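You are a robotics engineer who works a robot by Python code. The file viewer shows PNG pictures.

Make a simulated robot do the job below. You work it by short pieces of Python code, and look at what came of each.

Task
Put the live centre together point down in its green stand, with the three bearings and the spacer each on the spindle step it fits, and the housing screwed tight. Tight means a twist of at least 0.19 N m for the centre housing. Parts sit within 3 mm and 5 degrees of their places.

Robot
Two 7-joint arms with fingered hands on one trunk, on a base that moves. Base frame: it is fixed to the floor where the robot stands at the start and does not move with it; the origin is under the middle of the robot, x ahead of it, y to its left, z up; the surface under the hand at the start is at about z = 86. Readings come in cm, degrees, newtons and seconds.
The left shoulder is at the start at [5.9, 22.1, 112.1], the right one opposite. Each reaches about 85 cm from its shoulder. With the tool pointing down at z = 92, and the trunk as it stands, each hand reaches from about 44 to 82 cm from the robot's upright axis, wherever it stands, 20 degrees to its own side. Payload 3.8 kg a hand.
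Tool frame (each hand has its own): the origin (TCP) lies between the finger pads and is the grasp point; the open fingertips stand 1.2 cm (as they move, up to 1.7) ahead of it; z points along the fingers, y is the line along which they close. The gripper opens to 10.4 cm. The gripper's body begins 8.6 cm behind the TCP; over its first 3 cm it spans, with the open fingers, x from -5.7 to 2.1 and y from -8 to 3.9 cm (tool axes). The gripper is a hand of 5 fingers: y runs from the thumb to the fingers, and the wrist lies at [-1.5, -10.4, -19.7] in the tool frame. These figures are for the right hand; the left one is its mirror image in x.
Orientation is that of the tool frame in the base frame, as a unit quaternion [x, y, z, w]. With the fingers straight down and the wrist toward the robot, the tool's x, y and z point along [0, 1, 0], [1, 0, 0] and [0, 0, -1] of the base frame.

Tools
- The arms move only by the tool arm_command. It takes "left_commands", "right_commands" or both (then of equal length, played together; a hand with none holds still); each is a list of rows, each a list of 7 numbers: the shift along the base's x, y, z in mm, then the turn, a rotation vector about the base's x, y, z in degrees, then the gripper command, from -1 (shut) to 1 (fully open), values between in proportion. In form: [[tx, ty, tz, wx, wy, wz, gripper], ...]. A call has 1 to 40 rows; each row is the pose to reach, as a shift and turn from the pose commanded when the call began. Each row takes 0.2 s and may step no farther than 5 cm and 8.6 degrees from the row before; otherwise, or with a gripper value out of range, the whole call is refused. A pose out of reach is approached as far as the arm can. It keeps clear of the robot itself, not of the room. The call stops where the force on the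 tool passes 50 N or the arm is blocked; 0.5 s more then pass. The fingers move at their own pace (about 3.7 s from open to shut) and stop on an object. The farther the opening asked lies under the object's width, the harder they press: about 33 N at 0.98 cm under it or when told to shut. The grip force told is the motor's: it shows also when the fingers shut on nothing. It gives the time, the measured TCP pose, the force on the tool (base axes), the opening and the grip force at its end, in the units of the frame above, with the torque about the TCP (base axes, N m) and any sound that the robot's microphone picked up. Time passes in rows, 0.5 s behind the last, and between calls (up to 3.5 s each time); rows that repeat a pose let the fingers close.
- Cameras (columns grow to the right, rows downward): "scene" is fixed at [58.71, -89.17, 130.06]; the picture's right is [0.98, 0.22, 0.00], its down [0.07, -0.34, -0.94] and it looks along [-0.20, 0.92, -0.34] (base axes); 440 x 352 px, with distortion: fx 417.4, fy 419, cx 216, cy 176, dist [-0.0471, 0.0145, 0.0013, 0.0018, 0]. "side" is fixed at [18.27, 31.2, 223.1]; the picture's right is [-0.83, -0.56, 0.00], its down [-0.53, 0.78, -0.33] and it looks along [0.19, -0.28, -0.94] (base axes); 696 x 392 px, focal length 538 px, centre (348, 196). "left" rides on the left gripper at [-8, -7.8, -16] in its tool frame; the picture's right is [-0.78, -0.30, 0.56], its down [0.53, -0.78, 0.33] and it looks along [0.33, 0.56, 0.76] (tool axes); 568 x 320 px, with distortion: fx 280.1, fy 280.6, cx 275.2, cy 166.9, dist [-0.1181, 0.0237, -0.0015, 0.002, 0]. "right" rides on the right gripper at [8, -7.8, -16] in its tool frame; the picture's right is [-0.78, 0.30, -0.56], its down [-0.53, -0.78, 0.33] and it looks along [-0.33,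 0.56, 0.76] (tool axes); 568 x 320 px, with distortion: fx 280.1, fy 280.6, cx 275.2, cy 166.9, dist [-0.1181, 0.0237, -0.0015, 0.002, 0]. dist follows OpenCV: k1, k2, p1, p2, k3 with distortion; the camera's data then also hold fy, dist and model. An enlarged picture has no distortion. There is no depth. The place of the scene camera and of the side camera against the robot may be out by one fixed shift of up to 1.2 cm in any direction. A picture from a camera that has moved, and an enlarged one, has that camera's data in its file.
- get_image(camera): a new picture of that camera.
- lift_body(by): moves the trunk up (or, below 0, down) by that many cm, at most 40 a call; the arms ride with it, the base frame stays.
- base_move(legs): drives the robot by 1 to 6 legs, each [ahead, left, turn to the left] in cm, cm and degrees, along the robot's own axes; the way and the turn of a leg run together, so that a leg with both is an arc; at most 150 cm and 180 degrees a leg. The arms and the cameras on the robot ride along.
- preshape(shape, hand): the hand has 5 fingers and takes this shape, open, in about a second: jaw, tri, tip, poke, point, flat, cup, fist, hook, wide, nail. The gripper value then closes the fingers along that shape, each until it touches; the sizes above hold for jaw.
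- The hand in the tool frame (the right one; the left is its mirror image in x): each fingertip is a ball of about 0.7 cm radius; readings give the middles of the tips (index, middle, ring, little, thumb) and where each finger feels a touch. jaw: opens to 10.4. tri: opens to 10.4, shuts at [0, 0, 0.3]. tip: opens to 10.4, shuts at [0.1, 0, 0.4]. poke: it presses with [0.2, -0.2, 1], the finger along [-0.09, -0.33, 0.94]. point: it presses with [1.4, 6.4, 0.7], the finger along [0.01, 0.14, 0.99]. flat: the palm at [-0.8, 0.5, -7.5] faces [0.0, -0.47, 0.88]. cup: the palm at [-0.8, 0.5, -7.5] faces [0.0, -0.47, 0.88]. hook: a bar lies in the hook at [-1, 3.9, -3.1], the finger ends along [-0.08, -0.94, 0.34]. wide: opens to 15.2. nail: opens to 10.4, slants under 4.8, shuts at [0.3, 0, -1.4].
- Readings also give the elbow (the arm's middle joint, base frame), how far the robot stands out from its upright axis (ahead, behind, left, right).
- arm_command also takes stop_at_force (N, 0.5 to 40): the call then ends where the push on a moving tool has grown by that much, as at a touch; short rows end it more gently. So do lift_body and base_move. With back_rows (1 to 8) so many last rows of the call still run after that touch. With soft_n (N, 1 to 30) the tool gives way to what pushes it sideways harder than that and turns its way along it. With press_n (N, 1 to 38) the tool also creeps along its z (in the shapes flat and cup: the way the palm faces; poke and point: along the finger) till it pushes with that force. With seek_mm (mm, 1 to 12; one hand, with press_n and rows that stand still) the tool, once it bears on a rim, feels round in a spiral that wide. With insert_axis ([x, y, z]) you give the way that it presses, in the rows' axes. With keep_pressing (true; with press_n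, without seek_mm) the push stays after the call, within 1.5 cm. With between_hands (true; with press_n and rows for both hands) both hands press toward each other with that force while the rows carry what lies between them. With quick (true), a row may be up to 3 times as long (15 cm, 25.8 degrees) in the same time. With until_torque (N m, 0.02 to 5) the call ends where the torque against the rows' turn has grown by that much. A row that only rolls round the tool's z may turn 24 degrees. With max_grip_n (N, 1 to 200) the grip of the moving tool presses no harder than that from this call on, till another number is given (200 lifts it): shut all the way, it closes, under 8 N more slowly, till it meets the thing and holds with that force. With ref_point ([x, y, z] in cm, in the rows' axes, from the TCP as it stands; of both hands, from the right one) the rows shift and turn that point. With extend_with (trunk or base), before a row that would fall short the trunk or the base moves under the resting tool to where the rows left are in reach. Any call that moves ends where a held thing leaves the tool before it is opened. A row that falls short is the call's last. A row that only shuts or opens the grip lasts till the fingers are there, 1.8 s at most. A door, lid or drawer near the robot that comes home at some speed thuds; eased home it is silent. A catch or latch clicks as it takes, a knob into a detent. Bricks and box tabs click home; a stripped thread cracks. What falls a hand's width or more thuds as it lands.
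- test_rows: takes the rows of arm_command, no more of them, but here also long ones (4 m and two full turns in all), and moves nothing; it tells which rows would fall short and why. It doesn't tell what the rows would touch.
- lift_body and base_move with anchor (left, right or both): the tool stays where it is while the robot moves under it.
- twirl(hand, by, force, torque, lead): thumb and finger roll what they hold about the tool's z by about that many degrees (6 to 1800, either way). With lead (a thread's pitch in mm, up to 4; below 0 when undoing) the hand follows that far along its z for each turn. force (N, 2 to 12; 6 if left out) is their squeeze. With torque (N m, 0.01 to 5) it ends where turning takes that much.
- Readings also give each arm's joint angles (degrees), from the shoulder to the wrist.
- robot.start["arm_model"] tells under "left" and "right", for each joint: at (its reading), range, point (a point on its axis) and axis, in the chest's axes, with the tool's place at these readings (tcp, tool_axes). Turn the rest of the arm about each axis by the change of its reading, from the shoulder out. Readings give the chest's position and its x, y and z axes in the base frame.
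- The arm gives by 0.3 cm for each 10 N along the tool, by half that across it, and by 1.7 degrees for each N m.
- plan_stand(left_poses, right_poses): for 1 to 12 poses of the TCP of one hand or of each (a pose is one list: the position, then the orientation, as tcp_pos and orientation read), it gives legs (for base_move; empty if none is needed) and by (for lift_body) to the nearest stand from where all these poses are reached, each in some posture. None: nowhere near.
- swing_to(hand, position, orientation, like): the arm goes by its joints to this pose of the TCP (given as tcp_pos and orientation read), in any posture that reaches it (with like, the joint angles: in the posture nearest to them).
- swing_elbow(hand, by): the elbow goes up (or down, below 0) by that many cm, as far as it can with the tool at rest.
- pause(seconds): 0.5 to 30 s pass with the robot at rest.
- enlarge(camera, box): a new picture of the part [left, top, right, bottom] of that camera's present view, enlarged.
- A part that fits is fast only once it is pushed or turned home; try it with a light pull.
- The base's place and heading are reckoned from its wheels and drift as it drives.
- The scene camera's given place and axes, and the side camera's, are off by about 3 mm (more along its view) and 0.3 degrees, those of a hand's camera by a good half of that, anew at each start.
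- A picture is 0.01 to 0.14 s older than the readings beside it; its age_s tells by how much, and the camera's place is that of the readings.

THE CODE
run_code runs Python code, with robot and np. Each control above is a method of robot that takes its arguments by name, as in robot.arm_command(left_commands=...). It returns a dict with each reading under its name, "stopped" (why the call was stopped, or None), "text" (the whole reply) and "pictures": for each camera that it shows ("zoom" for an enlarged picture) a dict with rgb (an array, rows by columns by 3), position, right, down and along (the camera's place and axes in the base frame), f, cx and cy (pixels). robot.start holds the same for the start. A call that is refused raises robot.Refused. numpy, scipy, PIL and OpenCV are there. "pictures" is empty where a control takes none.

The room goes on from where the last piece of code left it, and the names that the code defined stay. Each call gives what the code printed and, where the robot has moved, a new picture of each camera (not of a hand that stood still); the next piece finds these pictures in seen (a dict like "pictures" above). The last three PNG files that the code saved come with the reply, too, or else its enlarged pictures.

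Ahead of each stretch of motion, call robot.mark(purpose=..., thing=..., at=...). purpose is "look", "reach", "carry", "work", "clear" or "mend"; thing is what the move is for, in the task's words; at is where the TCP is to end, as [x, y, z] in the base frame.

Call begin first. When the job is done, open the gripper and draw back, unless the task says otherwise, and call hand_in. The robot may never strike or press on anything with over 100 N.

Request:
begin()

```text
The code runs in /workdir/runs/start0.
clock: 0.0
left_tcp_pos: [44.99, 10.24, 119.73]
left_orientation: [0.707, 0.708, 0.0, 0.0]
left_wrist_force: [-0.4, 0.2, -0.6]
left_ft_torque: [0.0, -0.02, -0.01]
left_finger_gap: 10.37
left_gripper_force: 0.0
left_shape: jaw
left_fingertips: [[-0.58, 5.8, 0.27], [1.1, 5.96, 0.34], [2.83, 5.99, -0.03], [4.31, 5.71, -1.84], [-0.01, -5.87, 0.2]]
left_joint angles: [112.5, 36.1, -54.2, 108.9, 76.8, -115.2, 63.6]
left_elbow: [29.85, 37.38, 119.23]
right_tcp_pos: [51.87, -23.98, 110.32]
right_orientation: [0.707, 0.708, -0.001, 0.0]
right_wrist_force: [-0.6, 0.5, 0.6]
right_ft_torque: [-0.04, 0.02, 0.0]
right_finger_gap: 10.35
right_gripper_force: 0.0
right_shape: jaw
right_fingertips: [[0.58, 5.82, 0.33], [-1.12, 5.93, 0.36], [-2.82, 5.97, 0.0], [-4.21, 5.71, -1.9], [-0.05, -5.9, 0.19]]
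right_joint angles: [72.9, 40.8, -21.8, 111.4, 51.5, -115.2, 33.6]
right_elbow: [27.27, -40.43, 104.12]
trunk travel left (down, up): [-20.1, 25.5]
robot x, y, heading: [0.42, 0.12, 0.1]
stands out: [59.5, 32.0, 44.9, 48.3]
chest position: [2.0, -0.07, 112.74]
chest axes: [[0.9854, 0.0, -0.1705], [0.0, 1.0, 0.0], [0.1705, 0.0, 0.9854]]
at 0 s; pictures: scene, right, left, side
```

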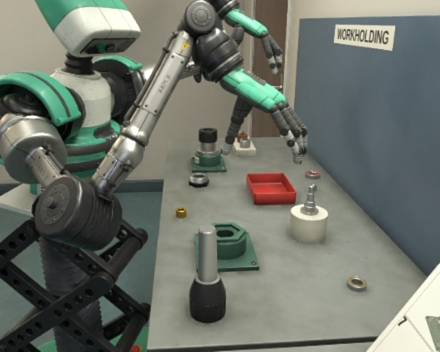

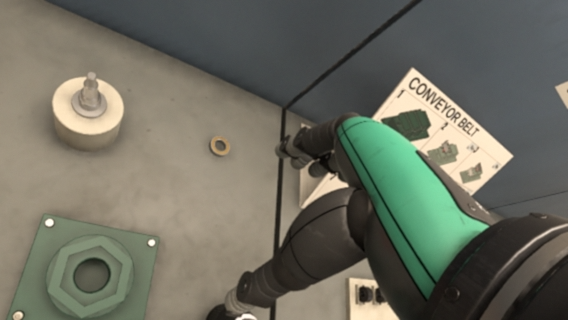

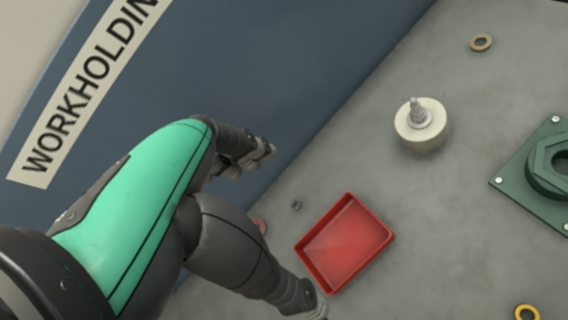

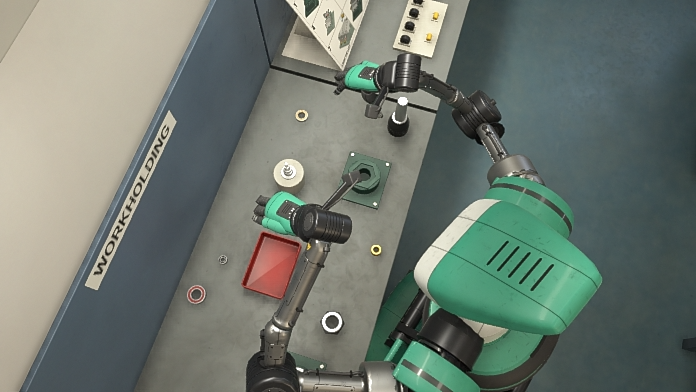

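```python
print(robot.start.keys())
print(robot.start['arm_model'])
for k,v in robot.start['pictures'].items():
    print(k,{a:(b if a!='rgb' else b.shape) for a,b in v.items()})
from PIL import Image
def save(p,name,scale=1):
    im=Image.fromarray(np.array(p['rgb']).astype(np.uint8))
    if scale!=1: im=im.resize((int(im.width*scale),int(im.height*scale)),Image.LANCZOS)
    im.save(name)
r=robot.enlarge(camera='scene',box=[160,110,340,250]); save(r['pictures']['zoom'],'a.png'); print(r['text']); print({a:(b if a!='rgb' else b.shape) for a,b in r['pictures']['zoom'].items()})
r=robot.enlarge(camera='scene',box=[160,190,380,350]); save(r['pictures']['zoom'],'b.png')
r=robot.enlarge(camera='side',box=[160,80,440,392]); save(r['pictures']['zoom'],'c.png')
```

```text
dict_keys(['stopped', 'text', 'clock', 'left_tcp_pos', 'left_orientation', 'left_wrist_force', 'left_ft_torque', 'left_finger_gap', 'left_gripper_force', 'left_shape', 'left_fingertips', 'left_joint angles', 'left_elbow', 'right_tcp_pos', 'right_orientation', 'right_wrist_force', 'right_ft_torque', 'right_finger_gap', 'right_gripper_force', 'right_shape', 'right_fingertips', 'right_joint angles', 'right_elbow', 'trunk travel left (down, up)', 'robot x, y, heading', 'stands out', 'chest position', 'chest axes', 'pictures', 'arm_model'])
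{'left': {'at': [112.48, 36.1, -54.23, 108.86, 76.82, -115.17, 63.63], 'range': [[-66.0, 170.0], [-23.0, 147.0], [-147.0, 147.0], [2.0, 144.0], [-164.0, 164.0], [-115.0, 115.0], [-172.0, 172.0]], 'point': [[3.96, 15.21, 0.02], [3.96, 22.11, 0.02], [10.5, 27.27, 2.73], [26.41, 37.38, 11.19], [28.34, 29.89, 18.88], [27.56, 11.81, 31.91], [31.57, 11.81, 28.14]], 'axis': [[0.0, -1.0, 0.0], [-0.3826, 0.0, 0.9239], [-0.7465, -0.5892, -0.3092], [0.6286, -0.4723, -0.6179], [0.035, 0.8109, -0.5842], [-0.6131, -0.4442, -0.6533], [-0.7292, 0.0, 0.6843]], 'slides': [False, False, False, False, False, False, False], 'tcp': [41.21, 10.3, 14.25], 'tool_axes': [[-0.0001, 1.0, -0.0001], [0.9854, 0.0001, 0.1705], [0.1705, -0.0001, -0.9854]]}, 'right': {'at': [72.88, 40.85, -21.82, 111.39, 51.54, -115.15, 33.57], 'range': [[-66.0, 170.0], [-23.0, 147.0], [-147.0, 147.0], [2.0, 144.0], [-164.0, 164.0], [-115.0, 115.0], [-172.0, 172.0]], 'point': [[3.96, -15.21, 0.02], [3.96, -22.11, 0.02], [10.3, -27.84, -1.93], [26.57, -40.37, -4.06], [31.28, -36.62, 5.03], [35.9, -25.46, 23.78], [39.9, -25.46, 20.01]], 'axis': [[0.0, -1.0, 0.0], [-0.2942, 0.0, -0.9558], [0.723, -0.654, -0.2225], [-0.4709, -0.7022, 0.5339], [0.2069, 0.5004, 0.8407], [0.3786, -0.8333, 0.4028], [0.7287, -0.0001, -0.6849]], 'slides': [False, False, False, False, False, False, False], 'tcp': [49.54, -23.96, 6.11], 'tool_axes': [[0.0002, 1.0, 0.0001], [0.9855, -0.0002, 0.1698], [0.1698, 0.0001, -0.9855]]}}
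scene {'position': array([ 58.71, -89.17, 130.06]), 'right': array([0.9761, 0.2173, 0.    ]), 'down': array([ 0.0746, -0.3353, -0.9392]), 'along': array([-0.2041,  0.9167, -0.3435]), 'f': 417.4, 'cx': 216.0, 'cy': 176.0, 'fy': 419.0, 'dist': array([-0.0471,  0.0145,  0.0013,  0.0018,  0.    ]), 'model': 'radial', 'age_s': 0.037, 'rgb': (352, 440, 3)}
right {'position': array([ 44.22, -15.96, 126.28]), 'right': array([ 0.2965, -0.7762,  0.5564]), 'down': array([-0.778 , -0.5342, -0.3308]), 'along': array([ 0.554 , -0.3347, -0.7623]), 'f': 280.1, 'cx': 275.2, 'cy': 166.9, 'fy': 280.6, 'dist': array([-0.1181,  0.0237, -0.0015,  0.002 ,  0.    ]), 'model': 'radial', 'age_s': 0.023, 'rgb': (320, 568, 3)}
left {'position': array([ 37.4 ,   2.3 , 135.66]), 'right': array([-0.296 , -0.7758, -0.5573]), 'down': array([-0.7773,  0.5347, -0.3315]), 'along': array([ 0.5552,  0.335 , -0.7612]), 'f': 280.1, 'cx': 275.2, 'cy': 166.9, 'fy': 280.6, 'dist': array([-0.1181,  0.0237, -0.0015,  0.002 ,  0.    ]), 'model': 'radial', 'age_s': 0.018, 'rgb': (320, 568, 3)}
side {'position': array([ 18.27,  31.2 , 223.1 ]), 'right': array([-0.8286, -0.5599,  0.    ]), 'down': array([-0.5276,  0.7808, -0.3346]), 'along': array([ 0.1873, -0.2772, -0.9424]), 'f': 538.5, 'cx': 348.0, 'cy': 196.0, 'age_s': 0.021, 'rgb': (392, 696, 3)}
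2.44 times; it has an f, cx and cy of its own
{'position': array([ 58.71, -89.17, 130.06]), 'right': array([0.9761, 0.2173, 0.    ]), 'down': array([ 0.0746, -0.3353, -0.9392]), 'along': array([-0.2041,  0.9167, -0.3435]), 'f': 1016.8, 'cx': 136.7, 'cy': 165.8, 'age_s': 0.037, 'rgb': (351, 440, 3)}
at 0 s; pictures: a.png, b.png, c.png
```

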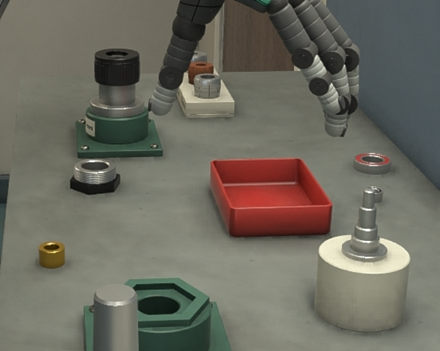

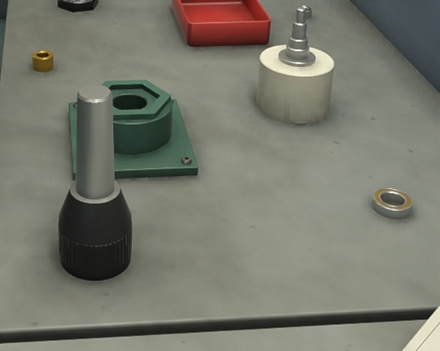

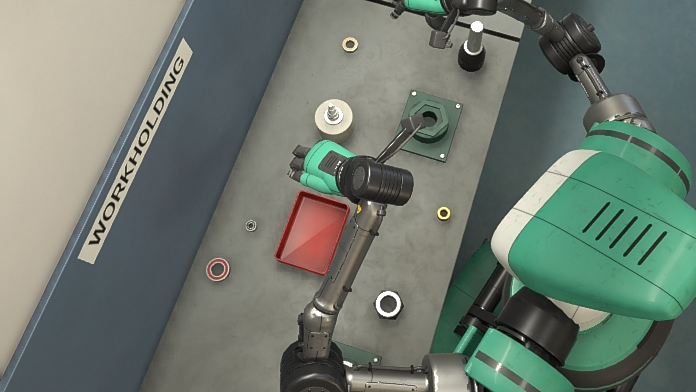

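```python
def zoom(cam,box,name=None,scale=1):
    r=robot.enlarge(camera=cam,box=box); p=r['pictures']['zoom']
    if name: save(p,name,scale)
    return p
def mosaic(ps,name,cols=2,scale=1):
    ims=[np.array(p['rgb']) if isinstance(p,dict) else p for p in ps]
    h=max(i.shape[0] for i in ims); w=max(i.shape[1] for i in ims)
    rows=(len(ims)+cols-1)//cols
    M=np.zeros((rows*h,cols*w,3),np.uint8)
    for k,i in enumerate(ims):
        M[(k//cols)*h:(k//cols)*h+i.shape[0],(k%cols)*w:(k%cols)*w+i.shape[1]]=i
    im=Image.fromarray(M)
    if scale!=1: im=im.resize((int(im.width*scale),int(im.height*scale)),Image.LANCZOS)
    im.save(name)
def zc(cam,u,v,w,name=None,scale=1):
    H={'scene':352/440,'side':392/696,'left':320/568,'right':320/568}[cam]
    return zoom(cam,[u-w/2,v-w*H/2,u+w/2,v+w*H/2],name,scale)
Z={}
Z['sp']=zc('scene',310,212,80,'a.png',2)
Z['cap']=zc('scene',200,165,90,'b.png',2)
Z['stand']=zc('scene',226,245,80,'c.png',2)
```

```text
at 0 s; pictures: a.png, b.png, c.png
```

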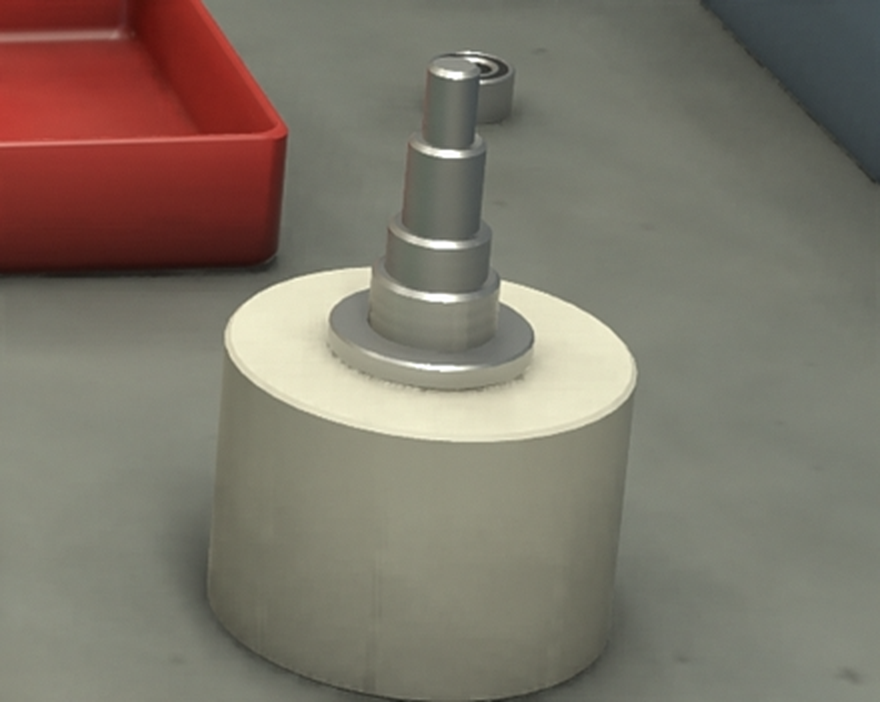

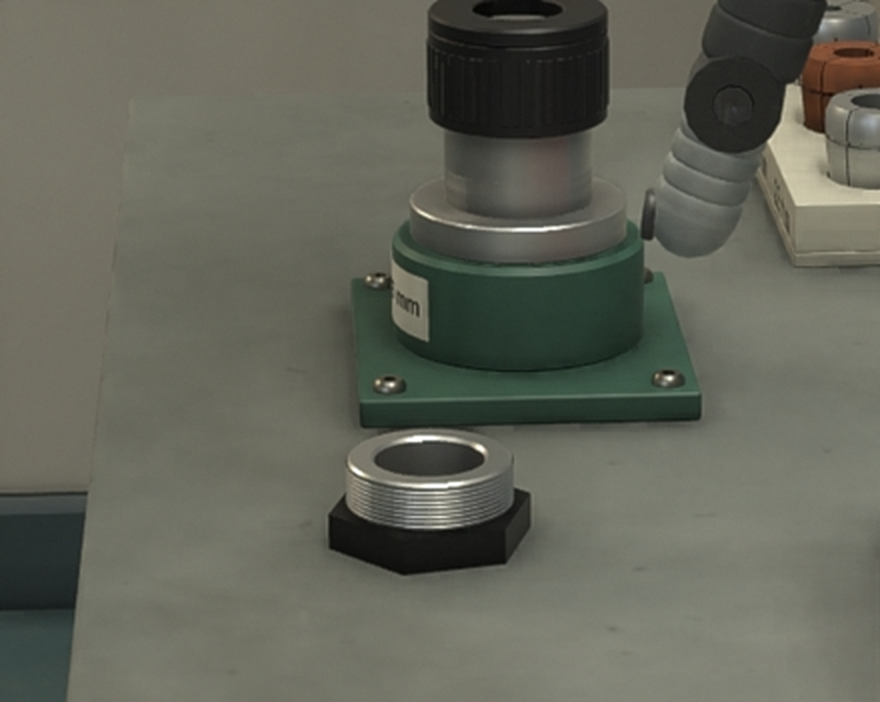

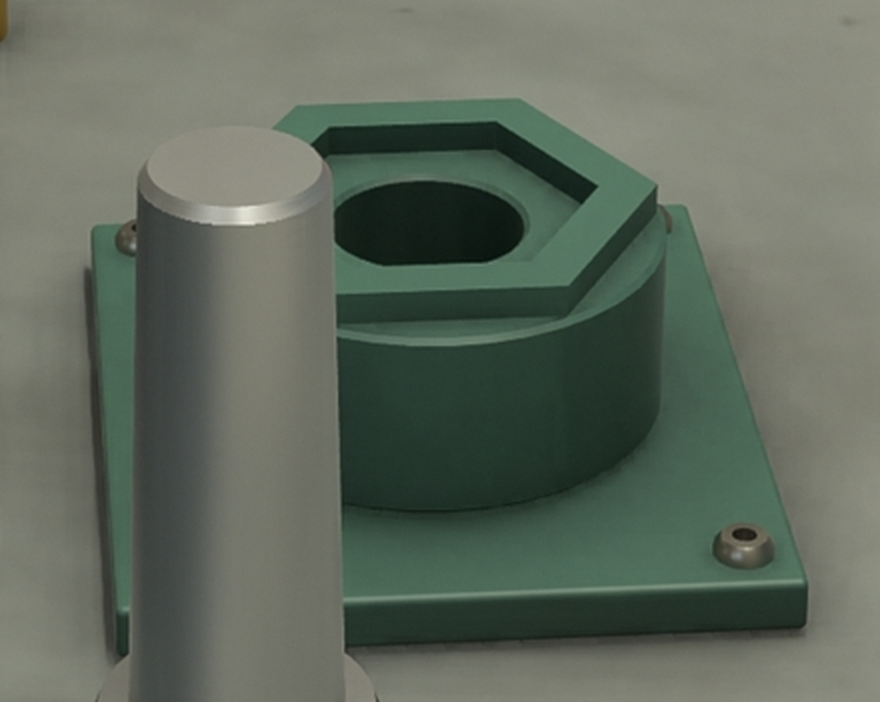

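```python
Z['s_stand']=zc('side',365,178,116)
Z['s_cap']=zc('side',332,322,116)
Z['s_sp']=zc('side',288,172,116)
Z['s_small']=zc('side',210,277,116)
mosaic([Z['s_stand'],Z['s_cap'],Z['s_sp'],Z['s_small']],'a.png')
Z['s_tan']=zc('side',301,116,116)
Z['s_hous']=zc('side',398,118,116)
Z['s_spacer']=zc('side',376,250,116)
Z['s_x']=zc('side',310,246,116)
mosaic([Z['s_tan'],Z['s_hous'],Z['s_spacer'],Z['s_x']],'b.png')
Z['r_stand']=zc('right',90,265,180)
Z['r_sp']=zc('right',90,110,160)
Z['r_tan']=zc('right',220,145,95)
Z['l_small']=zc('left',280,215,95)
Z['l_sp']=zc('left',420,125,120)
Z['l_spacer']=zc('left',520,293,95)
mosaic([Z[k] for k in ['r_stand','r_sp','r_tan','l_small','l_sp','l_spacer']],'c.png')
```

```text
at 0 s; pictures: a.png, b.png, c.png
```

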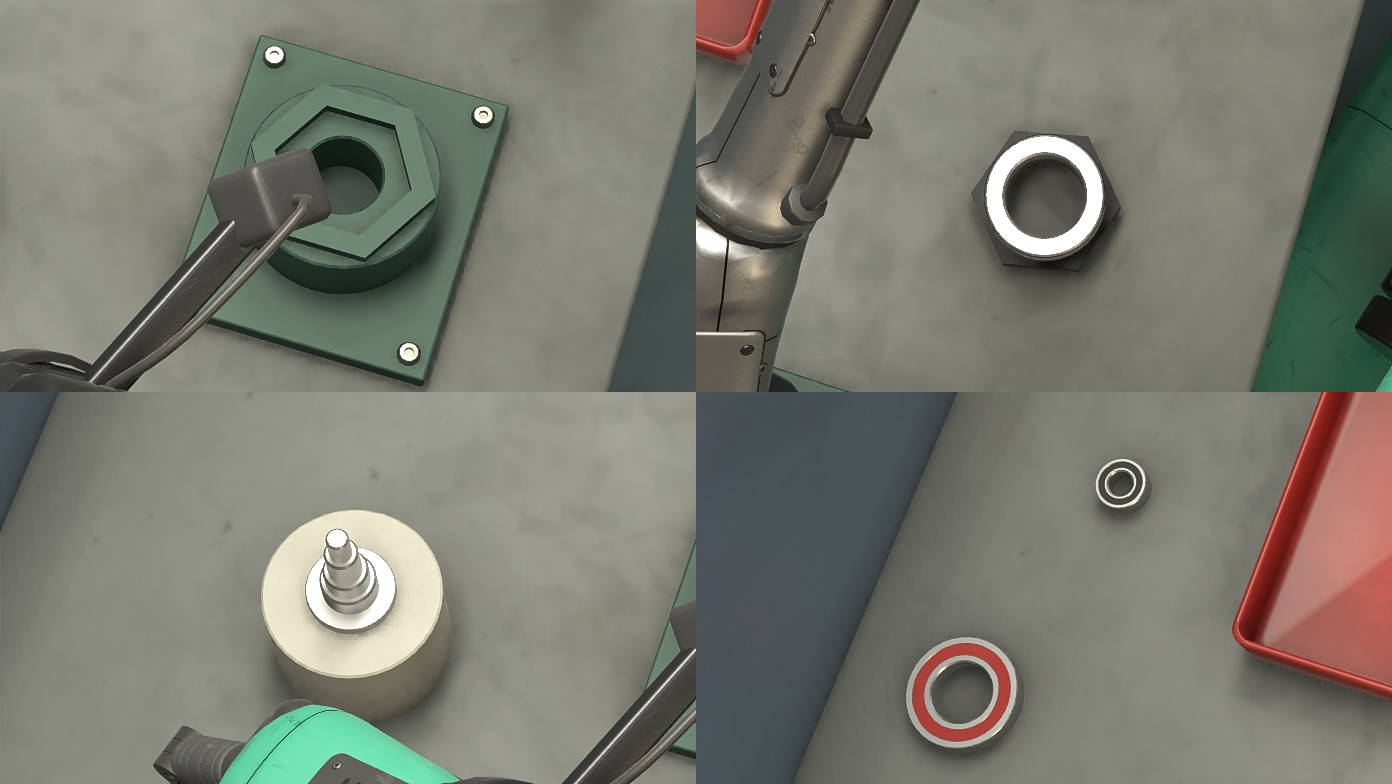

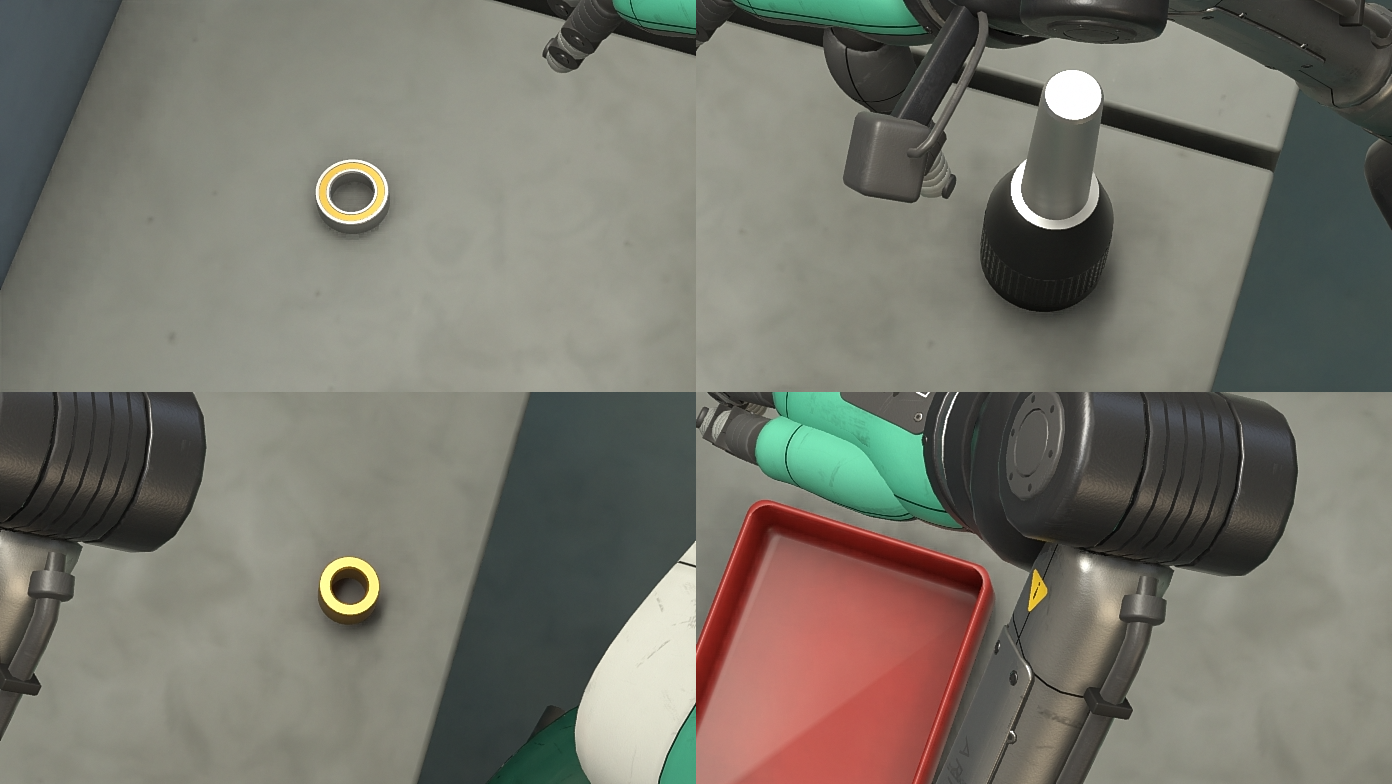

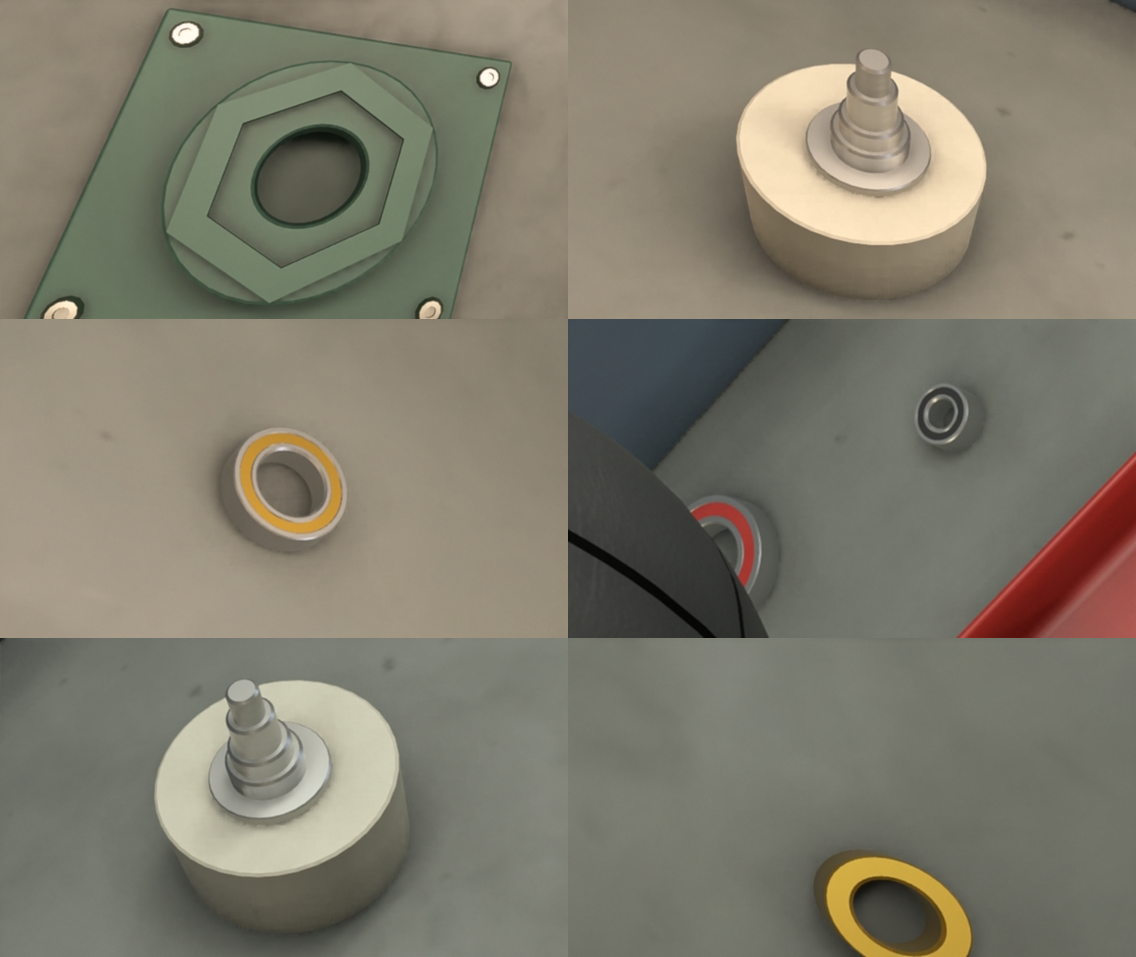

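```python
import cv2
from scipy.spatial.transform import Rotation as R
from scipy.optimize import least_squares
def ray(p,u,v):
    x=(u-p['cx'])/p['f']; y=(v-p['cy'])/p.get('fy',p['f'])
    if 'dist' in p and p['dist'] is not None:
        K=np.array([[p['f'],0,p['cx']],[0,p.get('fy',p['f']),p['cy']],[0,0,1.]])
        x,y=cv2.undistortPoints(np.array([[[u,v]]],float),K,np.array(p['dist'],float))[0,0]
    d=x*np.array(p['right'])+y*np.array(p['down'])+np.array(p['along'])
    return np.array(p['position'],float),d/np.linalg.norm(d)
def proj(p,X):
    X=np.atleast_2d(X)-np.array(p['position'])
    z=X@np.array(p['along']); x=X@np.array(p['right'])/z; y=X@np.array(p['down'])/z
    if 'dist' in p and p['dist'] is not None:
        k1,k2,p1,p2,k3=p['dist']; r2=x*x+y*y; s=1+k1*r2+k2*r2**2+k3*r2**3
        x,y=x*s+2*p1*x*y+p2*(r2+2*x*x), y*s+p1*(r2+2*y*y)+2*p2*x*y
    return np.c_[p['cx']+p['f']*x,p['cy']+p.get('fy',p['f'])*y]
def onz(p,u,v,z):
    o,d=ray(p,u,v); return o+d*(z-o[2])/d[2]
def tri(obs):
    A=np.zeros((3,3));b=np.zeros(3);rs=[]
    for p,u,v in obs:
        o,d=ray(p,u,v); M=np.eye(3)-np.outer(d,d); A+=M;b+=M@o; rs.append((o,M))
    X=np.linalg.solve(A,b)
    return X,[np.round(M@(o-X),2) for o,M in rs]
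np.set_printoptions(precision=3,suppress=True,linewidth=160)
print('spindle top hands',tri([(Z['r_sp'],873-568,61),(Z['l_sp'],242,691-638)]))
print('spindle top fixed',tri([(Z['sp'],454/2,67/2),(Z['s_sp'],337,539-392)]))
for k in Z: print(k,Z[k]['rgb'].shape,Z[k]['f'],Z[k]['cx'],Z[k]['cy'])
print('tan',onz(Z['s_tan'],352,191,86.8),onz(Z['r_tan'],290,484-319,86.8))
print('small',onz(Z['s_small'],1121-696,484-392,87),onz(Z['l_small'],942-568,414-319,87))
print('red',onz(Z['s_small'],962-696,692-392,87))
print('spacer',onz(Z['s_spacer'],350,586-392,87.6),onz(Z['l_spacer'],898-568,916-638,87.6))
print('cap',onz(Z['s_cap'],1045-696,196,88.5))
print('stand',onz(Z['s_stand'],343,175,90),onz(Z['r_stand'],310,176,90))
print('housing top',tri([(Z['stand'],235/2,167/2),(Z['s_hous'],1072-696,94)]))
```

```text
spindle top hands (array([60.819, -5.205, 98.062]), [array([0.07, 0.  , 0.04]), array([-0.07, -0.  , -0.04])])
spindle top fixed (array([60.772, -4.107, 97.642]), [array([-0.18, -0.02, -0.06]), array([0.18, 0.02, 0.06])])
sp (351, 440, 3) 2281.1 -295.3 -21.1
cap (351, 440, 3) 2036.9 298.3 229.0
stand (351, 440, 3) 2288.2 165.2 -202.3
s_stand (392, 696, 3) 3227.7 246.1 303.9
s_cap (392, 696, 3) 3227.7 443.9 -559.2
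s_sp (392, 696, 3) 3227.7 707.6 339.9
s_small (392, 696, 3) 3227.7 1175.2 -289.5
s_tan (392, 696, 3) 3227.7 629.7 675.5
s_hous (392, 696, 3) 3227.7 48.3 663.5
s_spacer (392, 696, 3) 3227.7 180.2 -127.7
s_x (392, 696, 3) 3227.7 575.8 -103.7
r_stand (319, 568, 3) 712.0 814.7 -122.1
r_sp (319, 568, 3) 818.8 881.4 344.8
r_tan (319, 568, 3) 1636.9 613.1 289.5
l_small (319, 568, 3) 1641.9 255.9 -125.1
l_sp (319, 568, 3) 1192.7 -364.7 348.3
l_spacer (319, 568, 3) 1272.0 -961.2 -485.8
tan [ 69.875 -21.695  86.8  ] [ 70.074 -22.526  86.8  ]
small [62.28  23.608 87.   ] [62.124 22.488 87.   ]
red [62.259 34.336 87.   ]
spacer [30.924 -0.578 87.6  ] [30.723 -1.84  87.6  ]
cap [29.903 20.907 88.5  ]
stand [ 44.559 -15.389  90.   ] [ 44.727 -16.188  90.   ]
housing top (array([ 45.258, -34.09 , 100.93 ]), [array([-0.15, -0.04, -0.01]), array([0.15, 0.04, 0.01])])
at 0 s; pictures: none, as the robot has not moved
```

```python
Z['r_stand2']=zc('right',91,275,150,'a.png',2)
Z['l_stand']=zoom('left',[368,110,568,240],'b.png',2)
save(Z['s_stand'],'c.png',2)
```

```text
at 0 s; pictures: a.png, b.png, c.png
```

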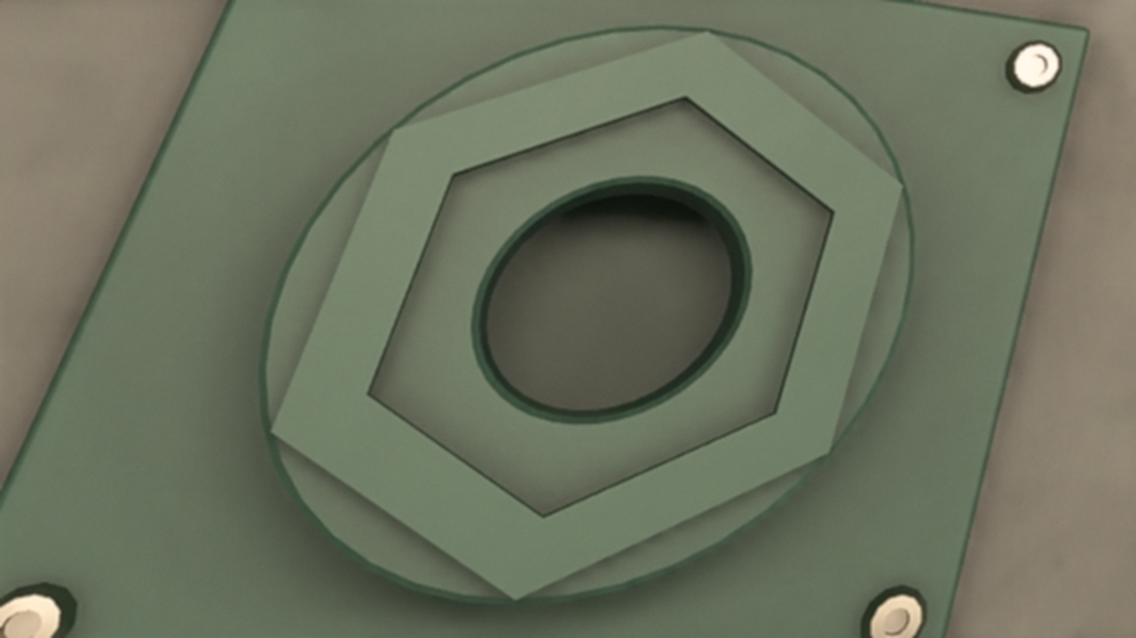

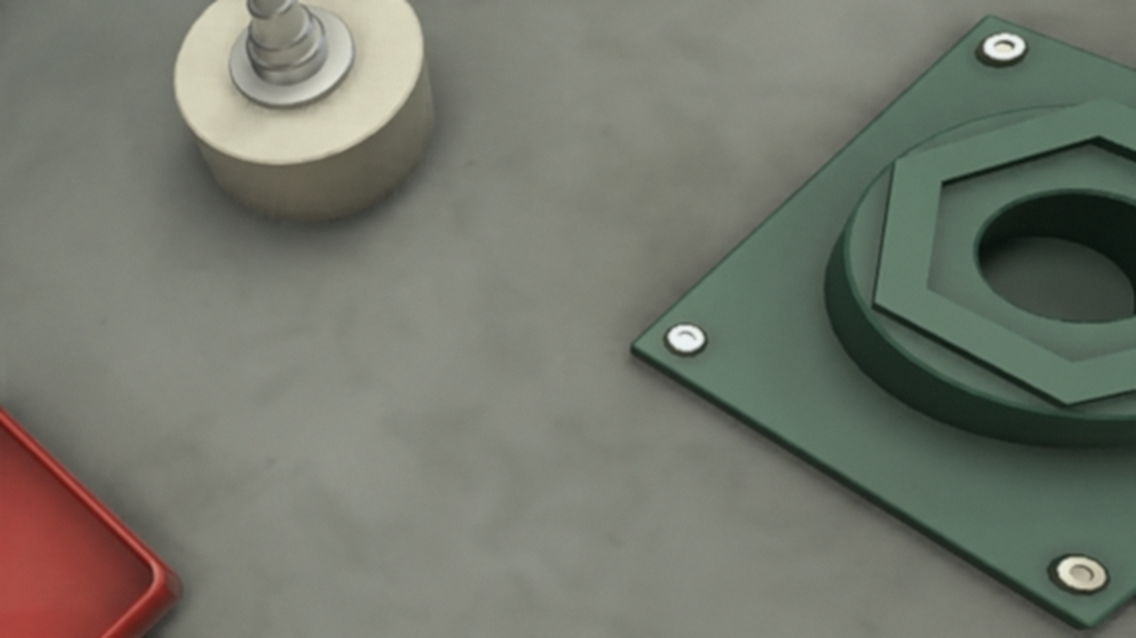

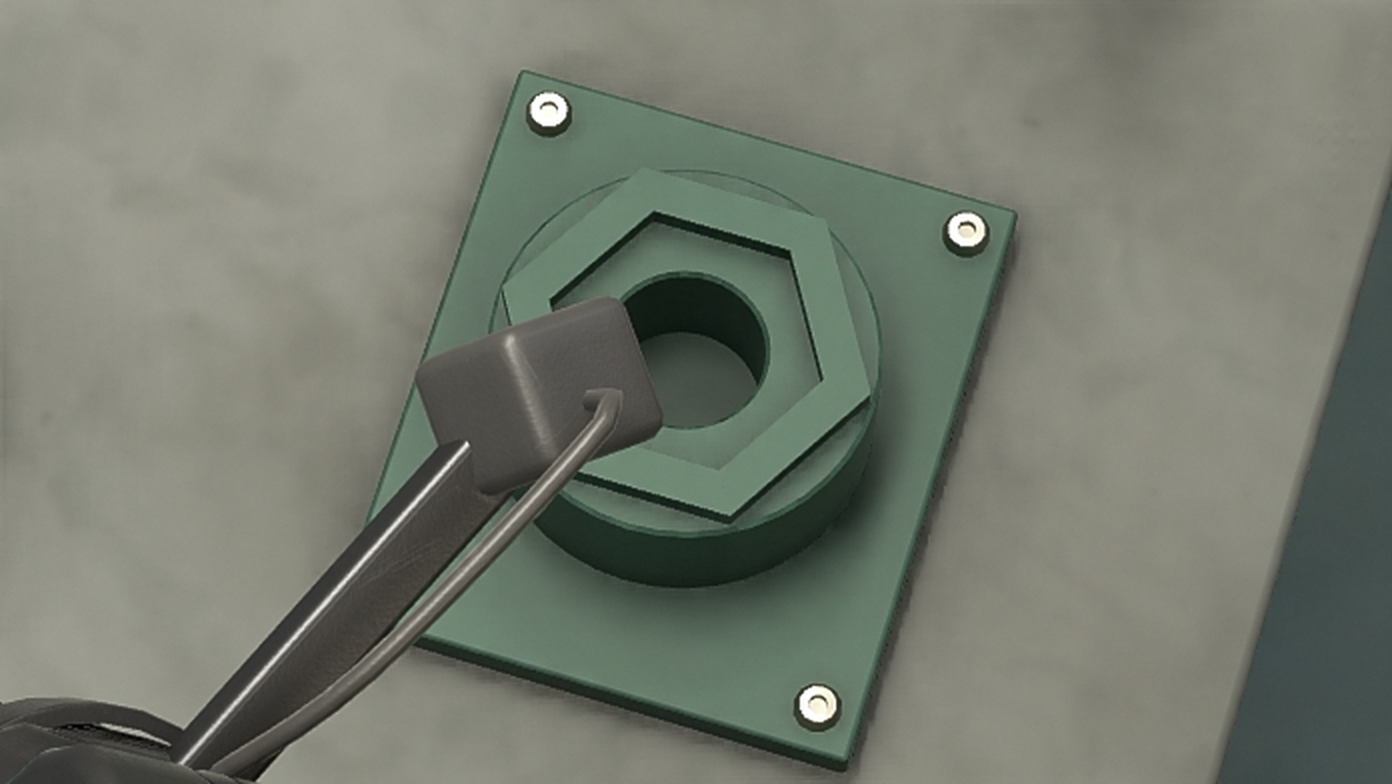

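```python
Z['tan']=zc('scene',357,284,74)
Z['red']=zc('scene',312,180,74)
Z['spacer']=zc('scene',188,200,74)
Z['hous']=zc('scene',208,295,74)
mosaic([Z['tan'],Z['red']],'a.png',scale=2)
mosaic([Z['spacer'],Z['hous']],'b.png',scale=2)
Z['hous2']=zc('scene',208,275,135,'c.png',2)
```

```text
at 0 s; pictures: a.png, b.png, c.png
```

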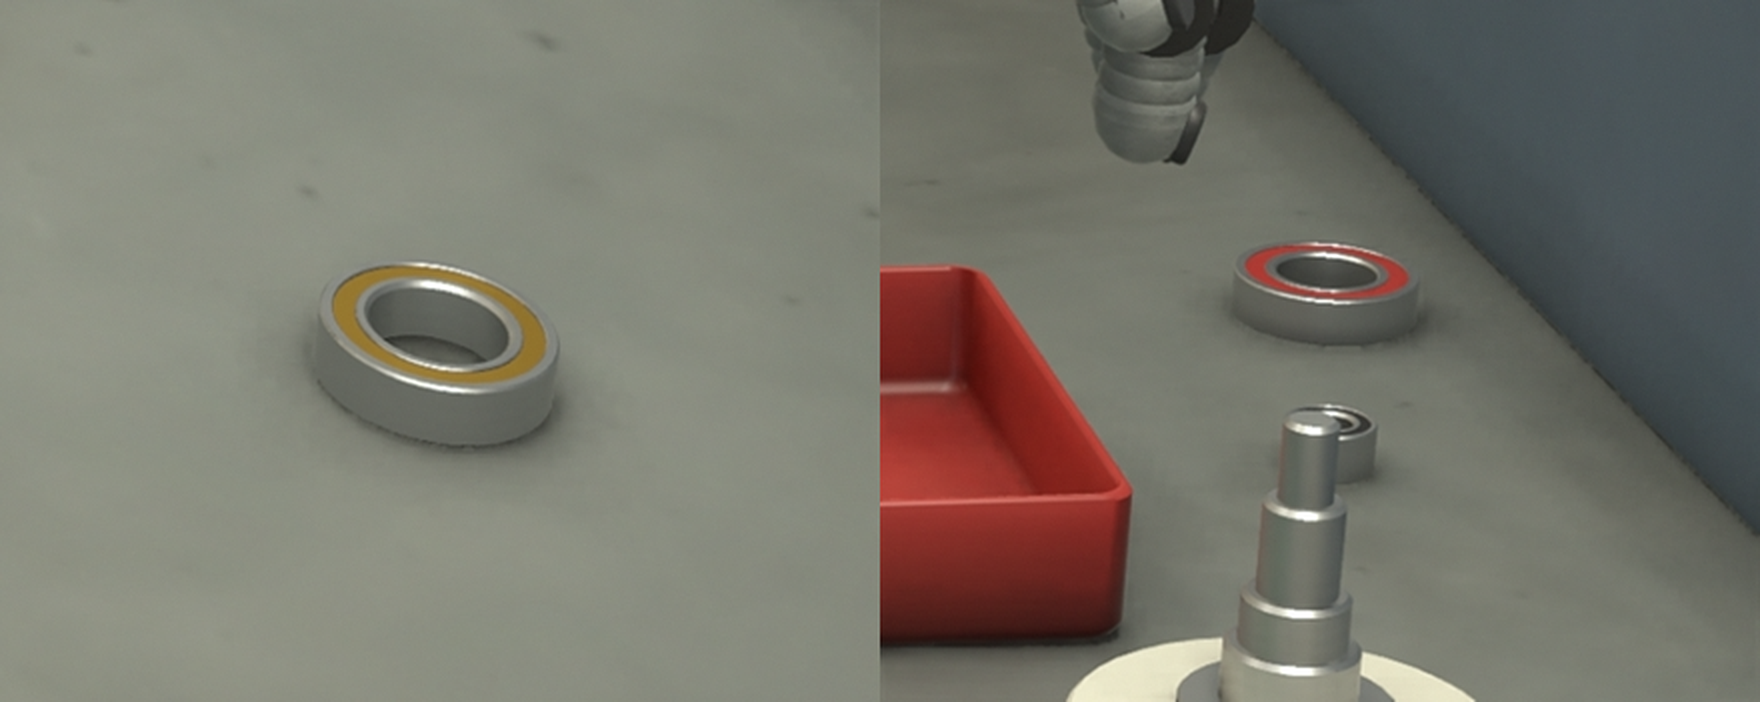

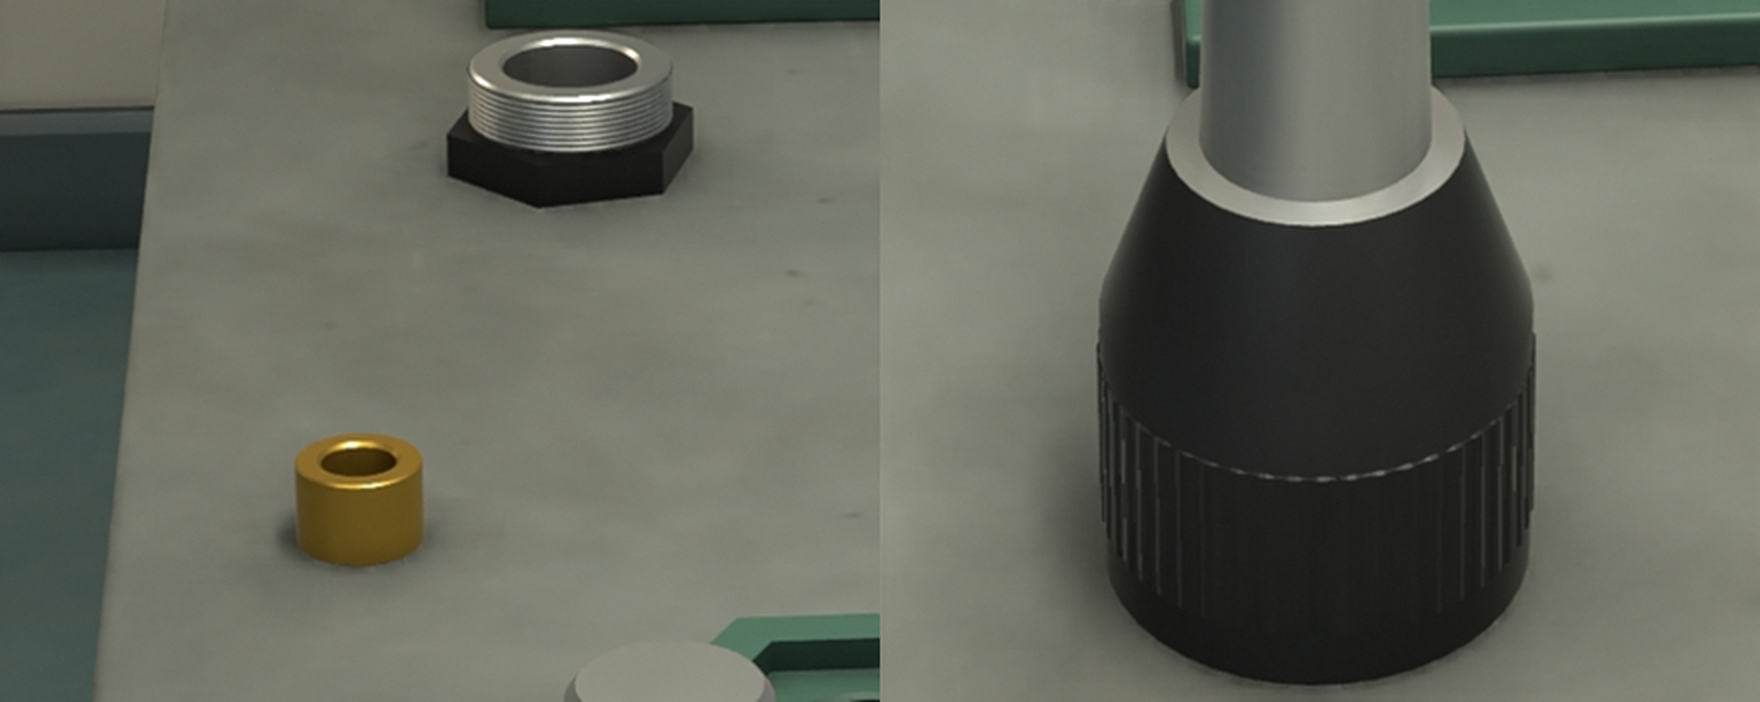

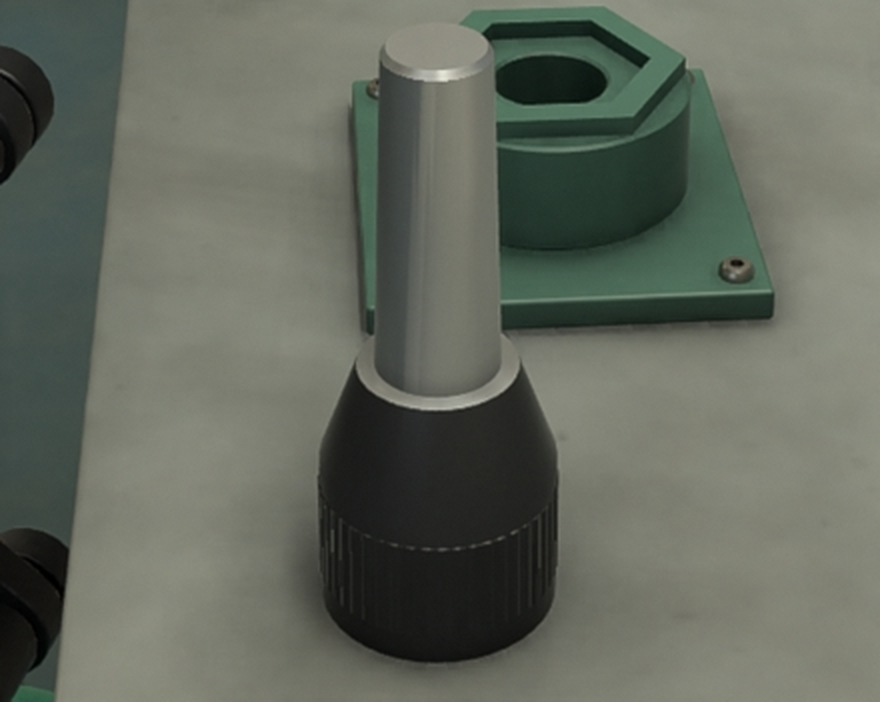

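```python
for k in Z:
    Z[k]['cam']={'s_':'side','r_':'right','l_':'left'}.get(k[:2],'scene')
_zoom0=zoom
def zoom(cam,box,name=None,scale=1):
    p=_zoom0(cam,box,name,scale); p['cam']=cam; return p
CAMS=['scene','side','right','left']
CAL={c:np.zeros(6) for c in CAMS}; CAL['shift']=np.zeros(3)
def cor(p,cal=None):
    cal=cal or CAL
    c=cal[p['cam']]
    A=np.c_[p['right'],p['down'],p['along']]
    q=dict(p); 
    q['position']=np.array(p['position'])+A@c[:3]+(cal['shift'] if p['cam'] in('scene','side') else 0)
    B=A@R.from_rotvec(np.radians(c[3:])).as_matrix()
    q['right'],q['down'],q['along']=B[:,0],B[:,1],B[:,2]
    return q
OBS=[] # (pic,u,v,name,sigma_px)
def add(pic,name,u,v,s=1,sig=1.0): OBS.append((pic,u/s,v/s,name,sig))
for k,pts,s in [('r_stand2',[(686,97),(834,212),(776,413),(543,517),(368,394),(453,174)],2),('l_stand',[(1098,136),(943,183),(928,287),(1072,361)],2),('s_stand',[(654,212),(790,251),(823,379),(718,470),(549,302)],2),('stand',[(328,127),(498,121),(598,186),(524,260)],2)]:
    print(k,[onz(Z[k],u/s,v/s,90.5)[:2] for u,v in pts])
for k,pts,s in [('r_stand',[(186,33),(489,77),(430,311),(62,312)],1),('l_stand',[(1004,46),(686,337),(1082,573)],2),('s_stand',[(549,108),(966,229),(818,704)],2),('stand',[(744,534)],2)]:
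    print(k,[onz(Z[k],u/s,v/s,87)[:2] for u,v in pts])
```

```text
r_stand2 [array([ 47.836, -15.329]), array([ 47.113, -18.419]), array([ 44.064, -19.352]), array([ 41.737, -17.156]), array([ 42.463, -14.061]), array([ 45.517, -13.133])]
l_stand [array([ 46.839, -18.954]), array([ 47.514, -15.825]), array([ 45.254, -13.69 ]), array([ 42.197, -14.595])]
s_stand [array([ 46.876, -17.576]), array([ 43.851, -18.485]), array([ 41.574, -16.332]), array([ 42.313, -13.241]), array([ 47.608, -14.469])]
stand [array([ 41.583, -12.459]), array([ 44.706, -11.504]), array([ 47.014, -13.734]), array([ 46.182, -16.858])]
r_stand [array([47.856, -9.017]), array([ 51.331, -20.528]), array([ 41.751, -23.425]), array([ 38.304, -11.907])]
l_stand [array([ 51.054, -21.022]), array([47.564, -9.424]), array([ 37.88 , -12.331])]
s_stand [array([ 51.068, -19.673]), array([ 41.492, -22.503]), array([ 38.04, -11.01])]
stand [array([ 50.631, -19.489])]
at 0 s; pictures: none, as the robot has not moved
```

```python
OBS=[]
# hex corner k at yaw+60k ; k=0 ~17deg
def addl(k,names,pts,s,sig=1.0):
    for n,(u,v) in zip(names,pts): add(Z[k] if isinstance(k,str) else k,n,u,v,s,sig)
addl('r_stand2',['hi0','hi5','hi4','hi3','hi2','hi1'],[(686,97),(834,212),(776,413),(543,517),(368,394),(453,174)],2)
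addl('r_stand2',['ho0','ho5','ho4','ho3','ho2','ho1'],[(708,31),(903,185),(829,453),(516,599),(271,432),(393,130)],2)
addl('l_stand',['hi5','hi0','hi1','hi2'],[(1098,136),(943,183),(928,287),(1072,361)],2)
addl('l_stand',['ho0','ho1','ho2'],[(896,160),(874,303),(1068,403)],2)
addl('s_stand',['hi5','hi4','hi3','hi2','hi0'],[(654,212),(790,251),(823,379),(718,470),(549,302)],2)
addl('s_stand',['ho5','ho4','ho3','ho2','ho0'],[(641,168),(825,220),(870,394),(729,517),(502,291)],2)
addl('stand',['hi2','hi1','hi0','hi5'],[(328,127),(498,121),(598,186),(524,260)],2)
addl('stand',['ho2','ho1','ho0','ho5'],[(297,105),(521,98),(657,185),(567,286)],2)
addl('r_stand',['sc0','sc1','sc2','sc3'],[(186,33),(489,77),(430,311),(62,312)],1,1.5)
addl('l_stand',['sc1','sc0','sc3'],[(1004,46),(686,337),(1082,573)],2)
addl('s_stand',['sc1','sc2','sc3'],[(549,108),(966,229),(818,704)],2)
addl('stand',['sc1'],[(744,534)],2)
add(Z['r_sp'],'sptop',873-568,61); add(Z['l_sp'],'sptop',242,691-638); add(Z['sp'],'sptop',454,67,2); add(Z['s_sp'],'sptop',337,539-392)
add(Z['s_tan'],'tan',352,191); add(Z['r_tan'],'tan',291,483-319); add(Z['tan'],'tan',439,325,2)
add(Z['s_small'],'small',1121-696,484-392); add(Z['l_small'],'small',942-568,414-319); add(Z['red'],'small',1331-880,421,2,1.5)
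add(Z['s_small'],'red',962-696,692-392); add(Z['red'],'red',1327-880,271,2)
add(Z['s_spacer'],'spacer',350,586-392); add(Z['l_spacer'],'spacer',898-568,916-638,1,2); add(Z['spacer'],'spacer',360,460,2)
add(Z['s_cap'],'cap',1045-696,195); add(Z['spacer'],'cap',570,64,2)
add(Z['stand'],'hous',235,166,2); add(Z['s_hous'],'hous',1072-696,94)
PTS={'sptop':[60.8,-5.2,98],'tan':[70,-22.5,87],'small':[62,22.5,87],'red':[62,33,87],'spacer':[30.7,-1.8,87.6],'cap':[30,20,88.5],'hous':[45.3,-35,101],'sc0':[47.8,-9,87],'sc1':[51.3,-20.5,87],'sc2':[41.7,-23.4,87],'sc3':[38.3,-11.9,87]}
HEX=np.array([44.8,-16.2,90.5,17,3.17,4.3])
FIX={}
def bundle(verbose=True):
    global HEX
    names=list(PTS)
    def unpack(x):
        cal={c:x[6*i:6*i+6] for i,c in enumerate(CAMS)}; cal['shift']=x[24:27]
        h=x[27:33]; P={n:x[33+3*i:36+3*i] for i,n in enumerate(names)}
        for k in range(6):
            a=np.radians(h[3]+60*k); d=np.array([np.cos(a),np.sin(a),0])
            P['hi%d'%k]=h[:3]+h[4]*d; P['ho%d'%k]=h[:3]+h[5]*d
        P.update(FIX)
        return cal,h,P
    def res(x):
        cal,h,P=unpack(x); r=[]; cache={}
        for p,u,v,n,s in OBS:
            if id(p) not in cache: cache[id(p)]=cor(p,cal)
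            r+=list((proj(cache[id(p)],P[n])[0]-[u,v])/s)
        for c in CAMS:
            k=1 if c in('scene','side') else .55
            r+=list(cal[c][:3]/(np.array([.2,.2,.35])*k))+list(cal[c][3:]/(.2*k))
        r+=list(cal['shift']/.7)
        for fn in EXTRA: r+=list(fn(P,h))
        return np.array(r)
    x0=np.r_[np.concatenate([CAL[c] for c in CAMS]),CAL['shift'],HEX,np.concatenate([PTS[n] for n in names])]
    s=least_squares(res,x0); cal,h,P=unpack(s.x)
    sd=np.sqrt(np.diag(np.linalg.inv(s.jac.T@s.jac)))
    CAL.update(cal); HEX=h.copy()
    for n in names: PTS[n]=P[n].copy()
    if verbose:
        print('rms',np.sqrt(np.mean(s.fun[:2*len(OBS)]**2)))
        for c in cal: print(c,cal[c])
        print('hex',h,sd[27:33])
        for i,n in enumerate(names): print(n,P[n],sd[33+3*i:36+3*i])
        for (p,u,v,n,sg),e in zip(OBS,s.fun[:2*len(OBS)].reshape(-1,2)):
            if np.abs(e).max()>1.8: print(' big',p['cam'],n,e)
EXTRA=[]
bundle()
```

```text
rms 0.44990859269100353
scene [ 0.061  0.017  0.06  -0.037  0.192  0.   ]
side [ 0.08  -0.044 -0.018  0.102  0.074 -0.227]
right [ 0.038  0.074 -0.152 -0.071  0.053  0.005]
left [-0.055 -0.006  0.269  0.007 -0.111 -0.013]
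shift [ 0.152 -0.64  -0.027]
hex [ 44.638 -16.292  90.97   16.764   3.15    4.257] [0.111 0.1   0.168 0.116 0.013 0.015]
sptop [61.095 -5.055 97.634] [0.128 0.097 0.158]
tan [ 70.048 -22.655  86.799] [0.146 0.115 0.182]
small [62.235 22.633 87.078] [0.147 0.138 0.216]
red [62.142 33.362 87.119] [0.155 0.163 0.236]
spacer [30.999 -1.631 87.707] [0.116 0.103 0.192]
cap [29.897 19.801 88.555] [0.124 0.13  0.215]
hous [ 45.614 -35.068 101.042] [0.118 0.128 0.154]
sc0 [47.703 -9.108 87.278] [0.121 0.106 0.256]
sc1 [ 51.168 -20.61   87.247] [0.118 0.11  0.178]
sc2 [ 41.601 -23.458  87.334] [0.118 0.137 0.3  ]
sc3 [ 38.137 -12.01   87.223] [0.114 0.105 0.205]
 big side ho0 [-0.202 -2.15 ]
 big scene hi5 [2.633 0.183]
at 0 s; pictures: none, as the robot has not moved
```

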